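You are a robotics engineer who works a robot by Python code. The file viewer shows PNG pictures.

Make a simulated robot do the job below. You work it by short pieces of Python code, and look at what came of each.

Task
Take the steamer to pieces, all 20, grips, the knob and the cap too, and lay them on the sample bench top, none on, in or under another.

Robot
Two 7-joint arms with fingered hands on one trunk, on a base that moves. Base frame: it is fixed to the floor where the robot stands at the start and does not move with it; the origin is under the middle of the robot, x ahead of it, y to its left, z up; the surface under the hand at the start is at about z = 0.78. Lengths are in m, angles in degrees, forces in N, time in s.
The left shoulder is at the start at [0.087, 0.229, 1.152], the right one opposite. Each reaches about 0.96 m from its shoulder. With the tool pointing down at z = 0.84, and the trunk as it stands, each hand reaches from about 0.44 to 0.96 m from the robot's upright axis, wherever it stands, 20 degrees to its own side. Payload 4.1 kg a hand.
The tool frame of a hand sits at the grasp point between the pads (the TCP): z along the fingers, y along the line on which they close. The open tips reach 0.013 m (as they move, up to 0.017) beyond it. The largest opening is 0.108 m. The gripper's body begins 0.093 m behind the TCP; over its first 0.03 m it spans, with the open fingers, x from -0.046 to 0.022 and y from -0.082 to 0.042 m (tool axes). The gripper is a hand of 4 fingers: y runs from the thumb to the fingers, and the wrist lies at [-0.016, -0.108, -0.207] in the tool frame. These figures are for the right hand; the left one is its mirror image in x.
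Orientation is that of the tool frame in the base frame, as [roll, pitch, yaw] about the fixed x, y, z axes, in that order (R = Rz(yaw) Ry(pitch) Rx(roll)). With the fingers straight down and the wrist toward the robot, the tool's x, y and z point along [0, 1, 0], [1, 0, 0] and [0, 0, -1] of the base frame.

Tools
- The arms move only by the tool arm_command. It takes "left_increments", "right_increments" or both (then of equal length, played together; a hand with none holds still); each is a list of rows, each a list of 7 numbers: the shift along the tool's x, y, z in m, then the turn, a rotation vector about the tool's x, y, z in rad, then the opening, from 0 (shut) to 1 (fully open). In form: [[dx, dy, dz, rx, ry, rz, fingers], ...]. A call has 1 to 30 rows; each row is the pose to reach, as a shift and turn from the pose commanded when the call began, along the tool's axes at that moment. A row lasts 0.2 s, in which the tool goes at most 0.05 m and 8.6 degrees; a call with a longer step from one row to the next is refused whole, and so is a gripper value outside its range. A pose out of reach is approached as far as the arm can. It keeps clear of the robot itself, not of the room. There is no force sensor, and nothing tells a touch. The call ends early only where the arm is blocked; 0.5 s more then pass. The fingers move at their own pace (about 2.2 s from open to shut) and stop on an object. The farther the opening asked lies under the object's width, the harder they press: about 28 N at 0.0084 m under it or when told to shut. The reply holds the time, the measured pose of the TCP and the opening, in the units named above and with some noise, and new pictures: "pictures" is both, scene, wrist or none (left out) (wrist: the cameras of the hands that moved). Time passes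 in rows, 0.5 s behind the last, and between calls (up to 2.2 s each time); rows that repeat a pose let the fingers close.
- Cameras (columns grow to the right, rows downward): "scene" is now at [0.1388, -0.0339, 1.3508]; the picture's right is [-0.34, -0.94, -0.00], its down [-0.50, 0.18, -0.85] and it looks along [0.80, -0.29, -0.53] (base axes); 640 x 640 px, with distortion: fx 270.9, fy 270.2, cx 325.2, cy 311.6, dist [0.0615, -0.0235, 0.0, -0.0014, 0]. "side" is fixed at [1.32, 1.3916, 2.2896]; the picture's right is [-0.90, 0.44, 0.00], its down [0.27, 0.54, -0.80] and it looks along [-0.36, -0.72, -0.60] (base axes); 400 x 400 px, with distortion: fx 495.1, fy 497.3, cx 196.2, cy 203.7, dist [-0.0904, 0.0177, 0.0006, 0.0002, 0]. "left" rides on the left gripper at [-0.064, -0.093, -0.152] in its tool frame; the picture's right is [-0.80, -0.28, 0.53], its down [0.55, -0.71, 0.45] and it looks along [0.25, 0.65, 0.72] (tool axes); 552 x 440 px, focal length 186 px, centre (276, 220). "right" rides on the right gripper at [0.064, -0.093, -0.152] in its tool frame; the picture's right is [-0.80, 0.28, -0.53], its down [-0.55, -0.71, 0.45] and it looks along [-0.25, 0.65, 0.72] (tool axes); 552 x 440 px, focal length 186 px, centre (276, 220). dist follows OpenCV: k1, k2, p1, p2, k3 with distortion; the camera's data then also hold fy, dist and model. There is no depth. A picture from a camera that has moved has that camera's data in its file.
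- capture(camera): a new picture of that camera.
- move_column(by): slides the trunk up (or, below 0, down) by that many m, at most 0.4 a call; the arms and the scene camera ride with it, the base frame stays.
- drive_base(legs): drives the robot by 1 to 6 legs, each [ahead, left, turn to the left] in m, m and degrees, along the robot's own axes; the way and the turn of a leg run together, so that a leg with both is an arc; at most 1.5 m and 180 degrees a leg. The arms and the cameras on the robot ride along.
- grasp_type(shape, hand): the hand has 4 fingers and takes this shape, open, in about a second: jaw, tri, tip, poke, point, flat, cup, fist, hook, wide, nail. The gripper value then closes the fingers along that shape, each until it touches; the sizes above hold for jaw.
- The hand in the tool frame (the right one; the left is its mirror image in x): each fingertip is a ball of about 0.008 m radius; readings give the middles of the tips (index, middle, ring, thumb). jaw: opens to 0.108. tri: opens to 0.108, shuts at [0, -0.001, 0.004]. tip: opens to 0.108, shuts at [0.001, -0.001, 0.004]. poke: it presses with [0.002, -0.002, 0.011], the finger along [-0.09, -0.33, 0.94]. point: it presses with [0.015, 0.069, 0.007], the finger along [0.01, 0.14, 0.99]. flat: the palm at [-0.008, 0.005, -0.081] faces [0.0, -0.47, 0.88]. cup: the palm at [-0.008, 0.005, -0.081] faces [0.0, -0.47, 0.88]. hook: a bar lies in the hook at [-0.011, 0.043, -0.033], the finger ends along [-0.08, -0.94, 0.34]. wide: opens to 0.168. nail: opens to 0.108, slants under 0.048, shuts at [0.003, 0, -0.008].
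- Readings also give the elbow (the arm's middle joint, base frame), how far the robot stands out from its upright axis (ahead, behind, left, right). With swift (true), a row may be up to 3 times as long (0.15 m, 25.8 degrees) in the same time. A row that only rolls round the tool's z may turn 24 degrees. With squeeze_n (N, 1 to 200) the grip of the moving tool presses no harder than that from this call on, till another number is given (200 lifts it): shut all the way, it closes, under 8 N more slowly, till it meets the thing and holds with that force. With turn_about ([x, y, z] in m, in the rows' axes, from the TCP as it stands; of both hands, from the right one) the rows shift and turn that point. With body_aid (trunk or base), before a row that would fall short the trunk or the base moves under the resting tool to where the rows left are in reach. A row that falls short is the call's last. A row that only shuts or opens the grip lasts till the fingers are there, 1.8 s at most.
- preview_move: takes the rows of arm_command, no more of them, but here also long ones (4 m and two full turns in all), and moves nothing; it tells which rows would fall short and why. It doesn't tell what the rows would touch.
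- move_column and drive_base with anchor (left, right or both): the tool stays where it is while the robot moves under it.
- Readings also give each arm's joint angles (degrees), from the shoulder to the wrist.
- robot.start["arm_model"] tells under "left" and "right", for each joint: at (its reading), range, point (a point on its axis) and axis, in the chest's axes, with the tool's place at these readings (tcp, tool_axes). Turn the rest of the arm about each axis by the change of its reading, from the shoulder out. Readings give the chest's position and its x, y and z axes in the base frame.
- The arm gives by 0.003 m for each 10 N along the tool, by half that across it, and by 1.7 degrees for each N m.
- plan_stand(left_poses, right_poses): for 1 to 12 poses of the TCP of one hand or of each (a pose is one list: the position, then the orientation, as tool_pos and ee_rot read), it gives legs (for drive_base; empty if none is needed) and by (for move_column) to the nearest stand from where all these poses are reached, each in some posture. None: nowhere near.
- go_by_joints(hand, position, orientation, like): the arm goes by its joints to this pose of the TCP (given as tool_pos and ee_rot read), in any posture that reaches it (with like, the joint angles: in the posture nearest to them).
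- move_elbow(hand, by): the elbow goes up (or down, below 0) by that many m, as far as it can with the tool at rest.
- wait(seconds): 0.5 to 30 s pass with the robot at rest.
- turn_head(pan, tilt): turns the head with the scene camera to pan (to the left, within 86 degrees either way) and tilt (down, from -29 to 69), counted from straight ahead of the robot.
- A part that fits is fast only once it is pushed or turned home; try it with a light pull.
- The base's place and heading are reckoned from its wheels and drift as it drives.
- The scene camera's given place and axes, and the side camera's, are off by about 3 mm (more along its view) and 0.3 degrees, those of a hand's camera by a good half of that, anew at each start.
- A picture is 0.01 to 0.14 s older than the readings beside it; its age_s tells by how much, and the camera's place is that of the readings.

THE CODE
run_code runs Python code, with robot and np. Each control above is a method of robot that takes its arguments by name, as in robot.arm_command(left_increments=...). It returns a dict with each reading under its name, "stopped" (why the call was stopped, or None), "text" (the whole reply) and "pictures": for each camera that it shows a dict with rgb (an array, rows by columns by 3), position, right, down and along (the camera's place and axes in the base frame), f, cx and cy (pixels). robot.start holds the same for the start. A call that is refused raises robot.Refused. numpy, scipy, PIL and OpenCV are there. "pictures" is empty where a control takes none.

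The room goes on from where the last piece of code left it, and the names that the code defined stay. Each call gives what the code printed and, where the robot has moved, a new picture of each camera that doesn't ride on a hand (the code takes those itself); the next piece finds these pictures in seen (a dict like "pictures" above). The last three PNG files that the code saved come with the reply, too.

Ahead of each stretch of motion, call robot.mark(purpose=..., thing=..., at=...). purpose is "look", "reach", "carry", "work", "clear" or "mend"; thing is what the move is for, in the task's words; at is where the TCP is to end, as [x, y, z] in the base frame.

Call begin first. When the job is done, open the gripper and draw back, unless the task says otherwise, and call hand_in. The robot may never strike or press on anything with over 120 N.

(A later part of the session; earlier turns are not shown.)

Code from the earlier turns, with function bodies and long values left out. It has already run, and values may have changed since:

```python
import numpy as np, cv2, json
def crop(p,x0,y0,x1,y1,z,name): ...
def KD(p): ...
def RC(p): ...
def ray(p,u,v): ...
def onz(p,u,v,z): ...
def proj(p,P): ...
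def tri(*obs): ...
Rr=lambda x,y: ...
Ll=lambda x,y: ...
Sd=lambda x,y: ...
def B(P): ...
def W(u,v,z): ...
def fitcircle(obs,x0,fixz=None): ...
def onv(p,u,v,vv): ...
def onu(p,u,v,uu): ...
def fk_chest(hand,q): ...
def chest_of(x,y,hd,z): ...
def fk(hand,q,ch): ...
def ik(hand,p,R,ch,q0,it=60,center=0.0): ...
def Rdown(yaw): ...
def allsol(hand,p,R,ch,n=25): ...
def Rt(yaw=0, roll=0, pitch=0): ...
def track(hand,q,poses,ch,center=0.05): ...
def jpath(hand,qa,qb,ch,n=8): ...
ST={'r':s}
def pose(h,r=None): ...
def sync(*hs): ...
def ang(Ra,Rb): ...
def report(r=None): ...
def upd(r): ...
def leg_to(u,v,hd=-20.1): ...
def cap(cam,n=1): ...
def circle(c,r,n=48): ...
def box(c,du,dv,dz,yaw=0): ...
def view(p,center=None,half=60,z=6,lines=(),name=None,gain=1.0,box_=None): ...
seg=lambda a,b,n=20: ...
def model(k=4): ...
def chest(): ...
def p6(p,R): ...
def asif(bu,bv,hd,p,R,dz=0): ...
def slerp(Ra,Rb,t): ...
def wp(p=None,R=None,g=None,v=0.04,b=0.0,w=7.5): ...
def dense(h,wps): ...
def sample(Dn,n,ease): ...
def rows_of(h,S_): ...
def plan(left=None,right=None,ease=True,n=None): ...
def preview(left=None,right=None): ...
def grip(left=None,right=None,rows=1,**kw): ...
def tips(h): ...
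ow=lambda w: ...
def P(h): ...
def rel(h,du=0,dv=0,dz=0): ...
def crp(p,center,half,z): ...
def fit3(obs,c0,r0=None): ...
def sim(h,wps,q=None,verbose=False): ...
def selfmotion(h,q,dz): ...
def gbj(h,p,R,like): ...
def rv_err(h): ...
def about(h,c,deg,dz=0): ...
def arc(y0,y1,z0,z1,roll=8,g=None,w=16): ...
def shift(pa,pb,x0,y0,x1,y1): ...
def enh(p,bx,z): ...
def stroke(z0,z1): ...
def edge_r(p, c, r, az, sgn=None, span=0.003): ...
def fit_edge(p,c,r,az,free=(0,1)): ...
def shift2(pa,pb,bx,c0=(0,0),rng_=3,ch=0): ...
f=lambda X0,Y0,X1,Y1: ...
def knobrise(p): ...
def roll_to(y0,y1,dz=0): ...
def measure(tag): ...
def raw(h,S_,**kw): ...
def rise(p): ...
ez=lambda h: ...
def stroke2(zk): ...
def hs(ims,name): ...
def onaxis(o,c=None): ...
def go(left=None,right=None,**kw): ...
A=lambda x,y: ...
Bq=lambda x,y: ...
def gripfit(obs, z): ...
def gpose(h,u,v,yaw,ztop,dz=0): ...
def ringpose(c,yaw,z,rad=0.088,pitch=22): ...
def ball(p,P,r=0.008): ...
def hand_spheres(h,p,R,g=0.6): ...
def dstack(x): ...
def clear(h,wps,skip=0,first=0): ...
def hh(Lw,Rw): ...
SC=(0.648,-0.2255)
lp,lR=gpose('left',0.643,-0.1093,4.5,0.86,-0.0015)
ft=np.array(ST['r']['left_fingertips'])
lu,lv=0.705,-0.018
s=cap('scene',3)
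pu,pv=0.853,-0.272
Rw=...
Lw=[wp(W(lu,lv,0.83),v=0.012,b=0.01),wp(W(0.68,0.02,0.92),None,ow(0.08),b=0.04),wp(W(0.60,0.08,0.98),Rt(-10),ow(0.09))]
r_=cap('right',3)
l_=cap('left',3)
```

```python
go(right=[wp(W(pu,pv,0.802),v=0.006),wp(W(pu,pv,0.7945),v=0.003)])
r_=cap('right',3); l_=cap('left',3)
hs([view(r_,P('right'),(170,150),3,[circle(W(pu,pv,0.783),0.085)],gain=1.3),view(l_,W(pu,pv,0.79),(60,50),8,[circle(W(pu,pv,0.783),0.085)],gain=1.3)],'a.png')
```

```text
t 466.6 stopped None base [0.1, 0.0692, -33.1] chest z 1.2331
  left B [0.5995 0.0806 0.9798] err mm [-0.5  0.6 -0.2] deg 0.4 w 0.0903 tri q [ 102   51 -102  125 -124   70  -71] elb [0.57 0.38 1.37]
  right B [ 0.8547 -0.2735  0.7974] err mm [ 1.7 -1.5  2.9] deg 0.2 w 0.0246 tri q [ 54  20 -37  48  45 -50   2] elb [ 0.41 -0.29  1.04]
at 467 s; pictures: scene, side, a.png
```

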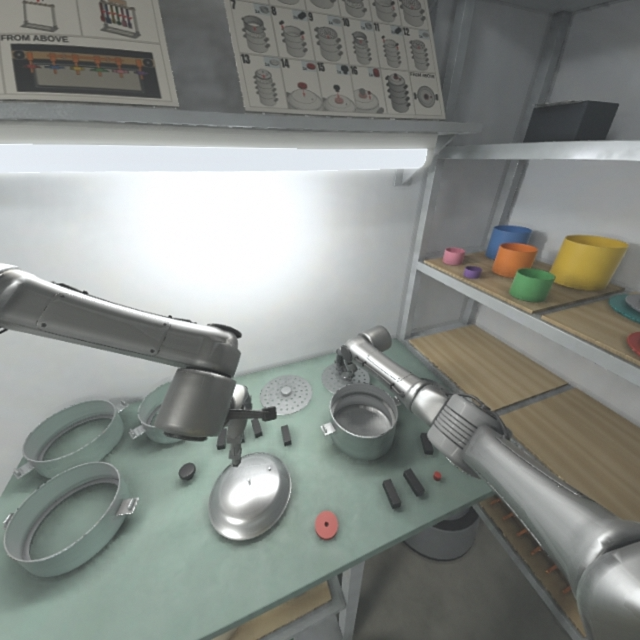

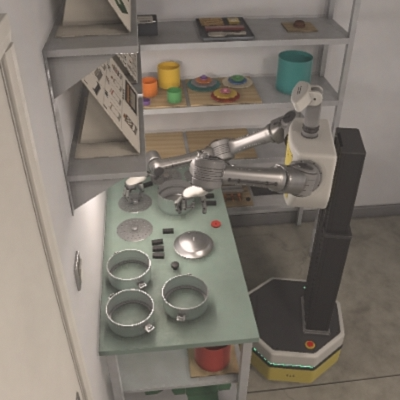

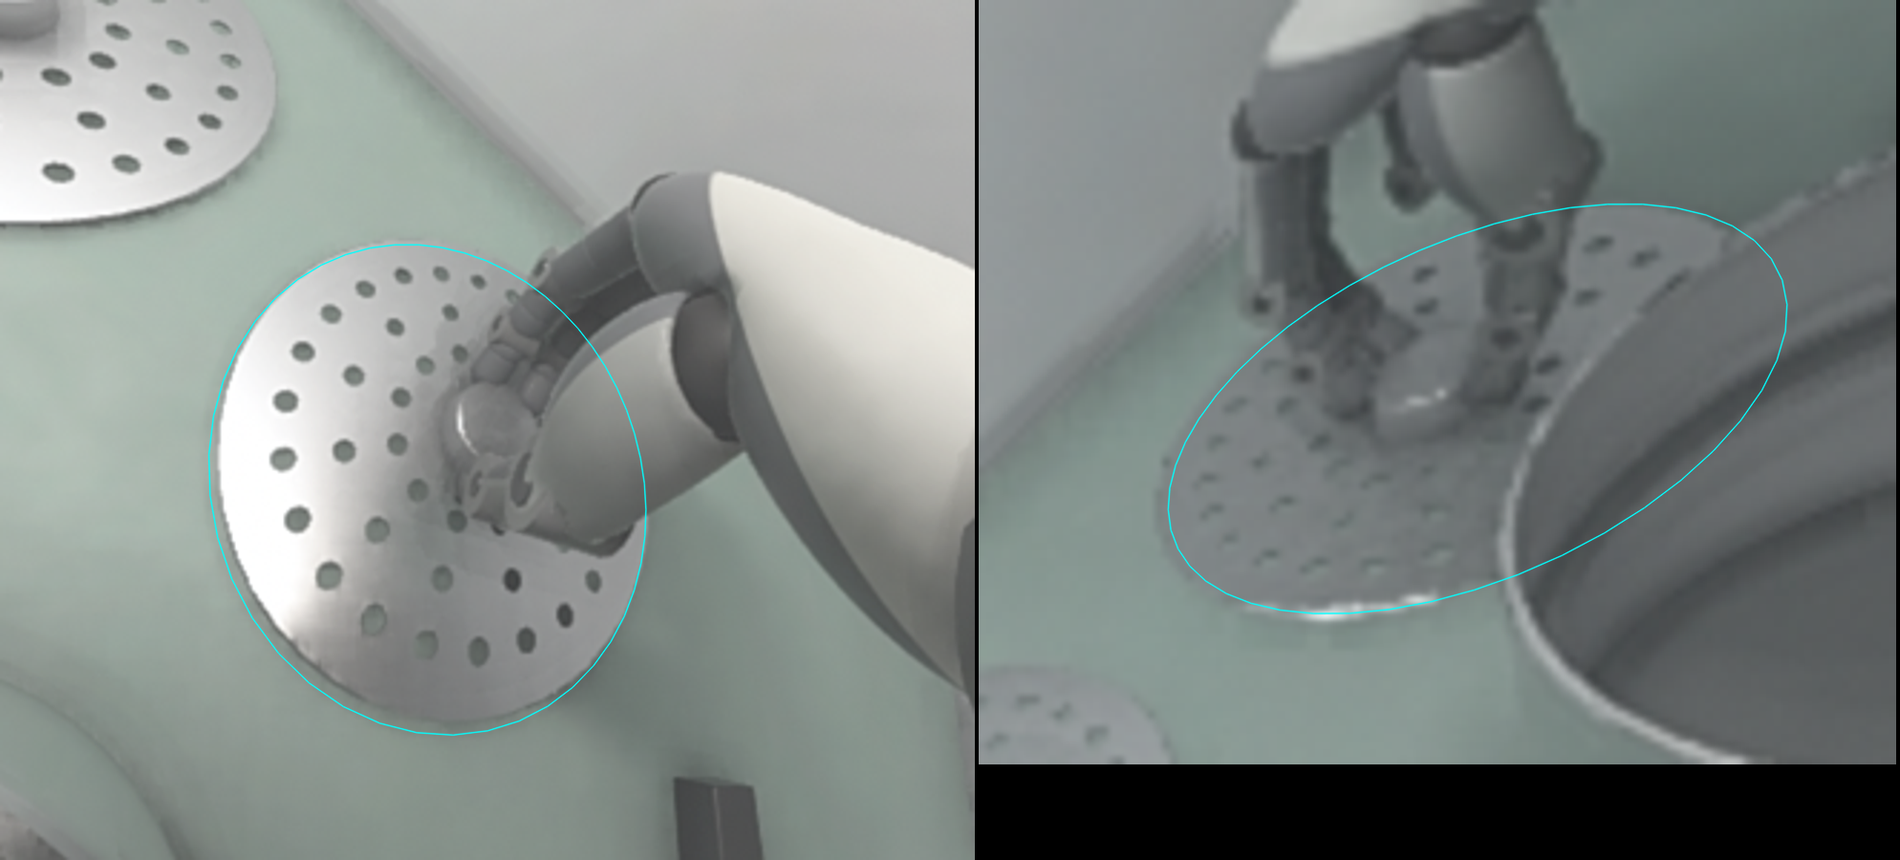

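```python
robot.mark(purpose='clear',thing='plate of the pot',at=W(0.62,-0.34,1.02).tolist())
go(right=[wp(W(pu,pv,0.7935),v=0.002),wp(W(pu,pv,0.795),None,ow(0.048))],quiet=True)
Rw=[wp(W(pu,pv,0.825),v=0.012,b=0.01),wp(W(0.81,-0.29,0.96),None,ow(0.07),b=0.06),wp(W(0.62,-0.34,1.02),Rt(5),ow(0.09))]
print(sim('right',Rw),clear('right',Rw))
go(right=Rw)
r_=cap('right',4); l_=cap('left',4); s=cap('scene',4); sd=cap('side',4)
view(s,box_=(0,320,560,640),z=3.3,name='a.png',gain=1.1)
hs([view(r_,box_=(0,0,552,440),z=1.7,gain=1.3),view(l_,box_=(0,0,552,440),z=1.7,gain=1.3)],'b.png')
view(sd,box_=(85,150,275,365),z=5,name='c.png')
```

```text
(array([ 32.4626,  49.726 , -16.1777, 119.1556,  50.719 , -88.3411,  26.5084]), np.float64(0.00019181113037877246), array([-0.457, -0.366]), array([ 0.24, -0.46,  1.05])) ((np.float64(0.063), 4, 2), 12)
t 472.8 stopped None base [0.1, 0.0692, -33.1] chest z 1.2367
  left B [0.5996 0.0786 0.9802] err mm [-0.4 -1.4  0.2] deg 0.3 w 0.0903 tri q [ 101   51 -102  125 -125   70  -71] elb [0.57 0.38 1.37]
  right B [ 0.6197 -0.3416  1.021 ] err mm [-0.3 -1.6  1. ] deg 0.3 w 0.0884 tri q [ 32  50 -16 120  50 -89  27] elb [ 0.23 -0.46  1.05]
a.png origin 0 320 zoom 3.3
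c.png origin 85 150 zoom 5
at 473 s; pictures: scene, side, a.png, b.png, c.png
```

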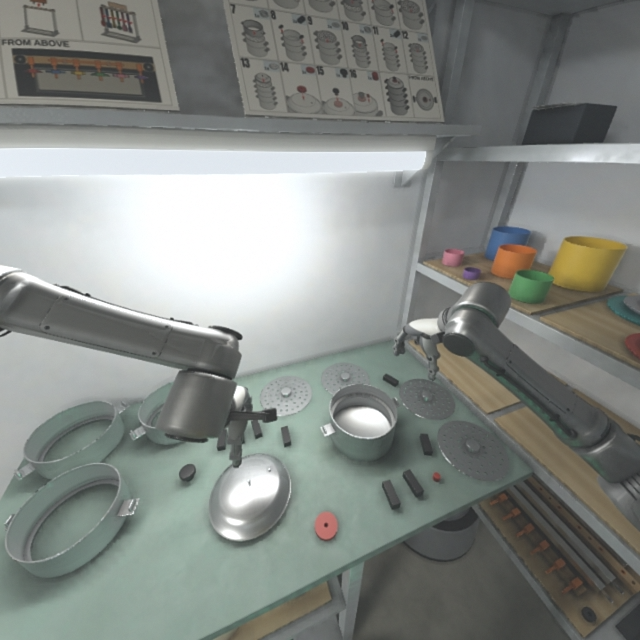

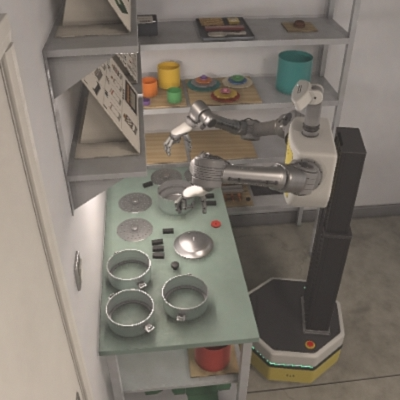

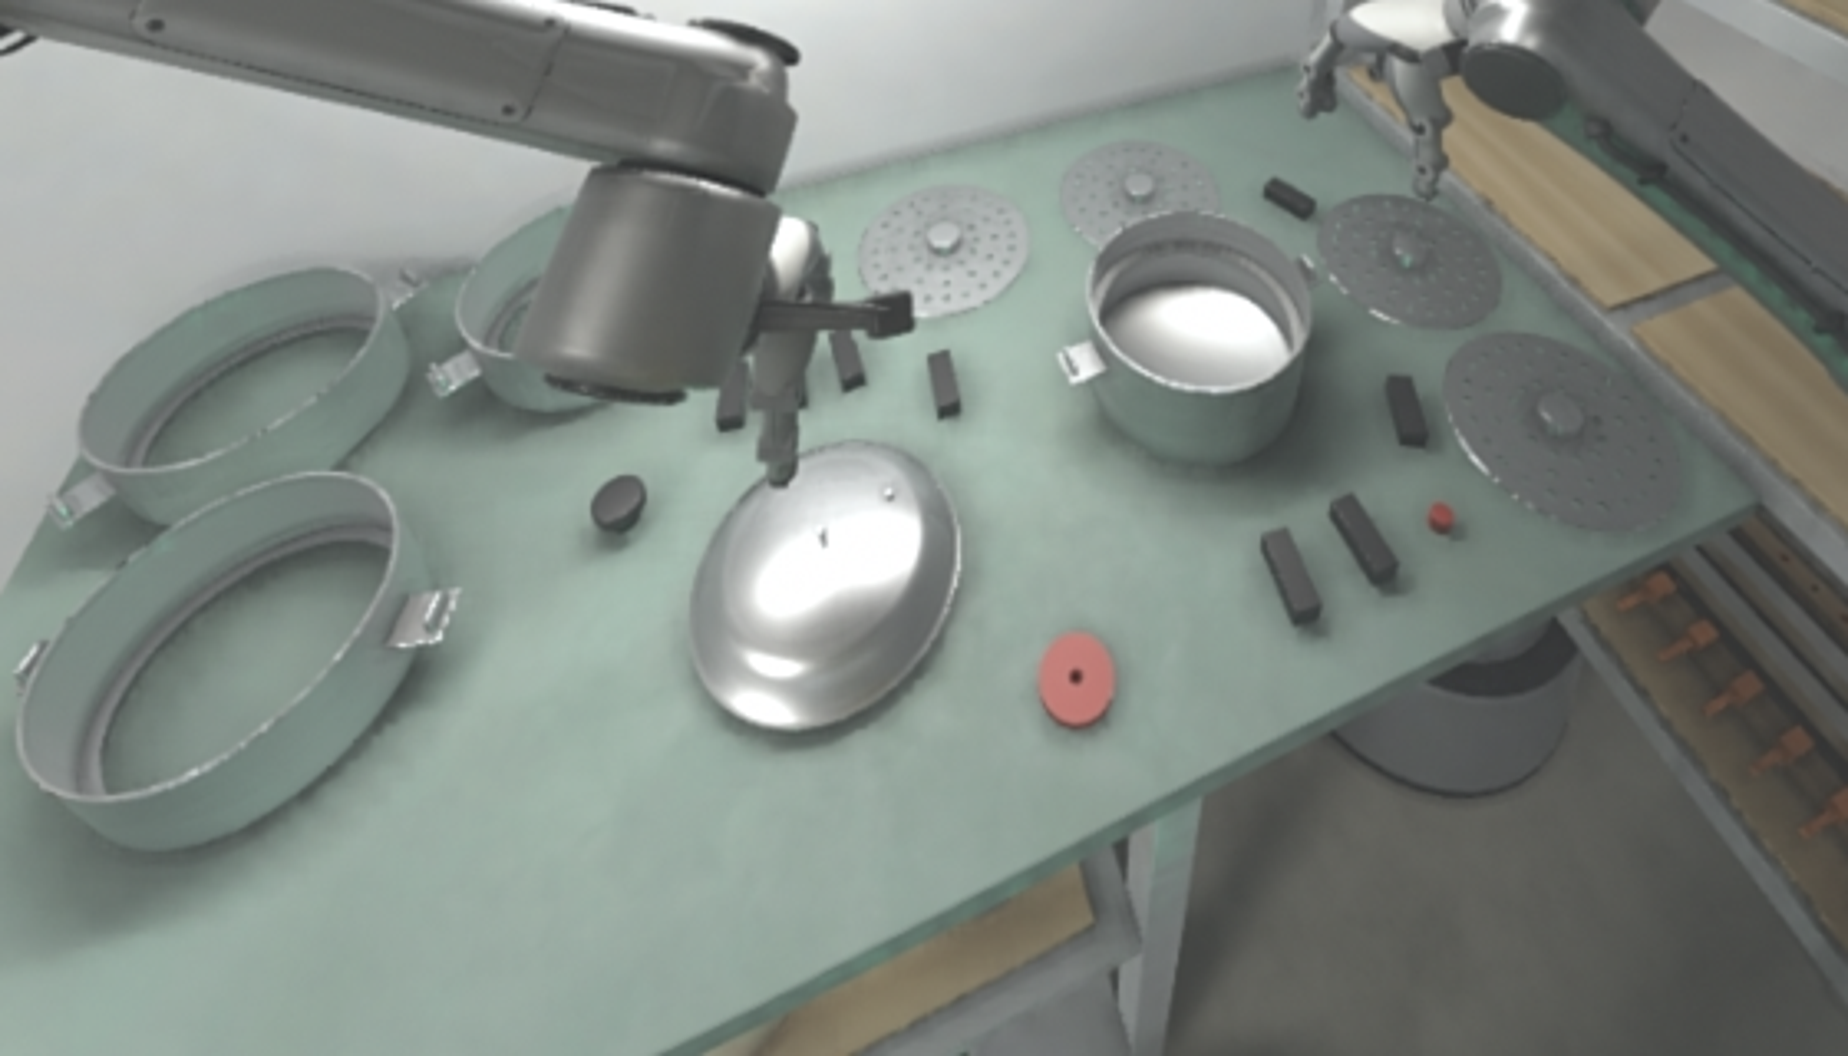

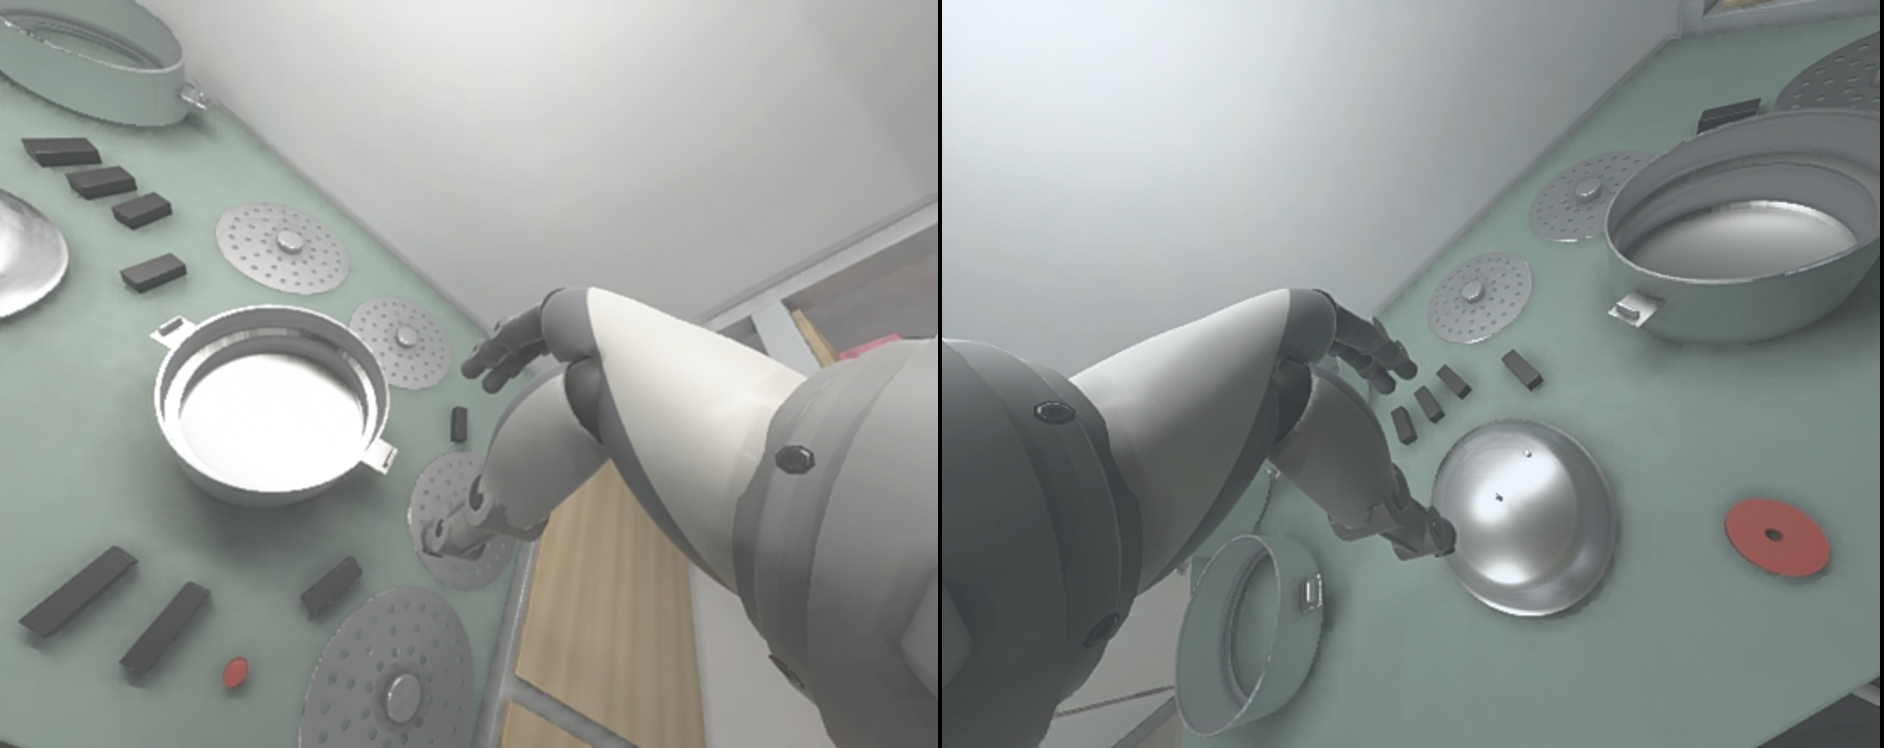

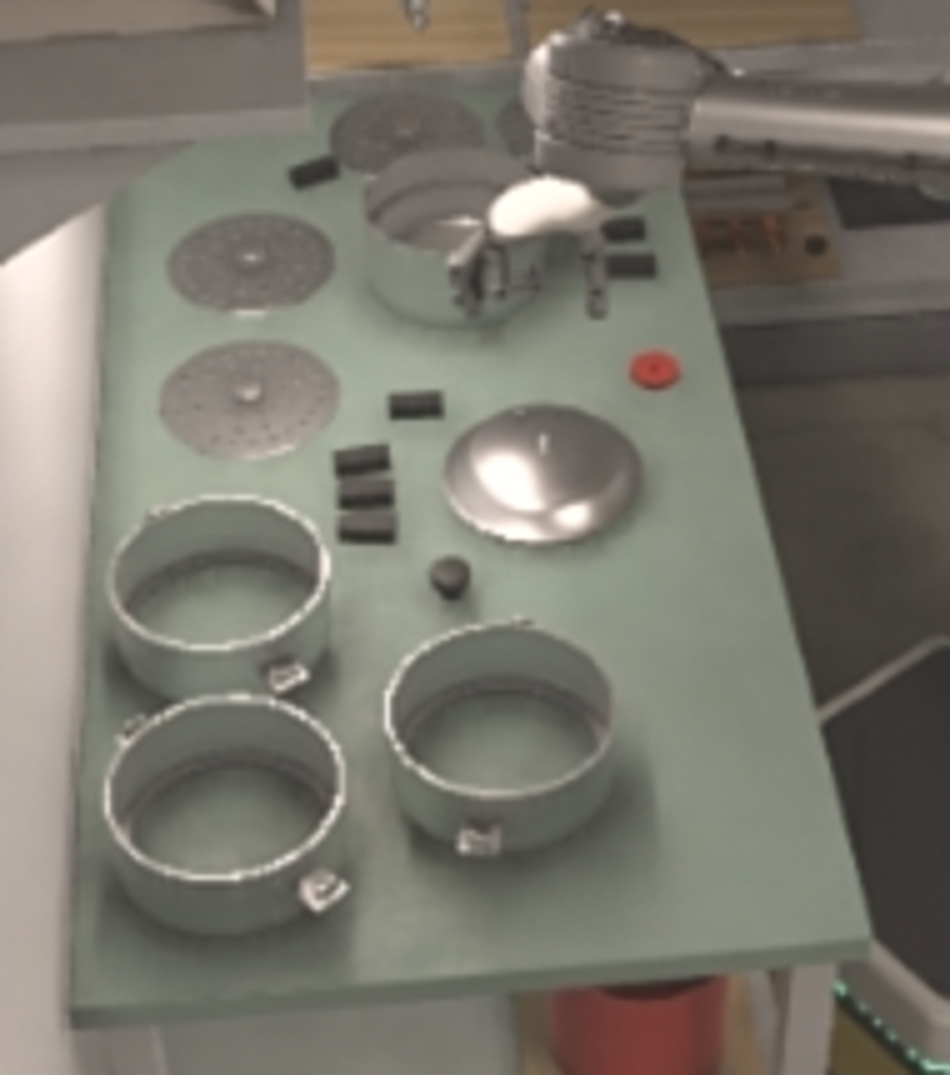

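Request:
hand_in()

```text
Handed in.
```

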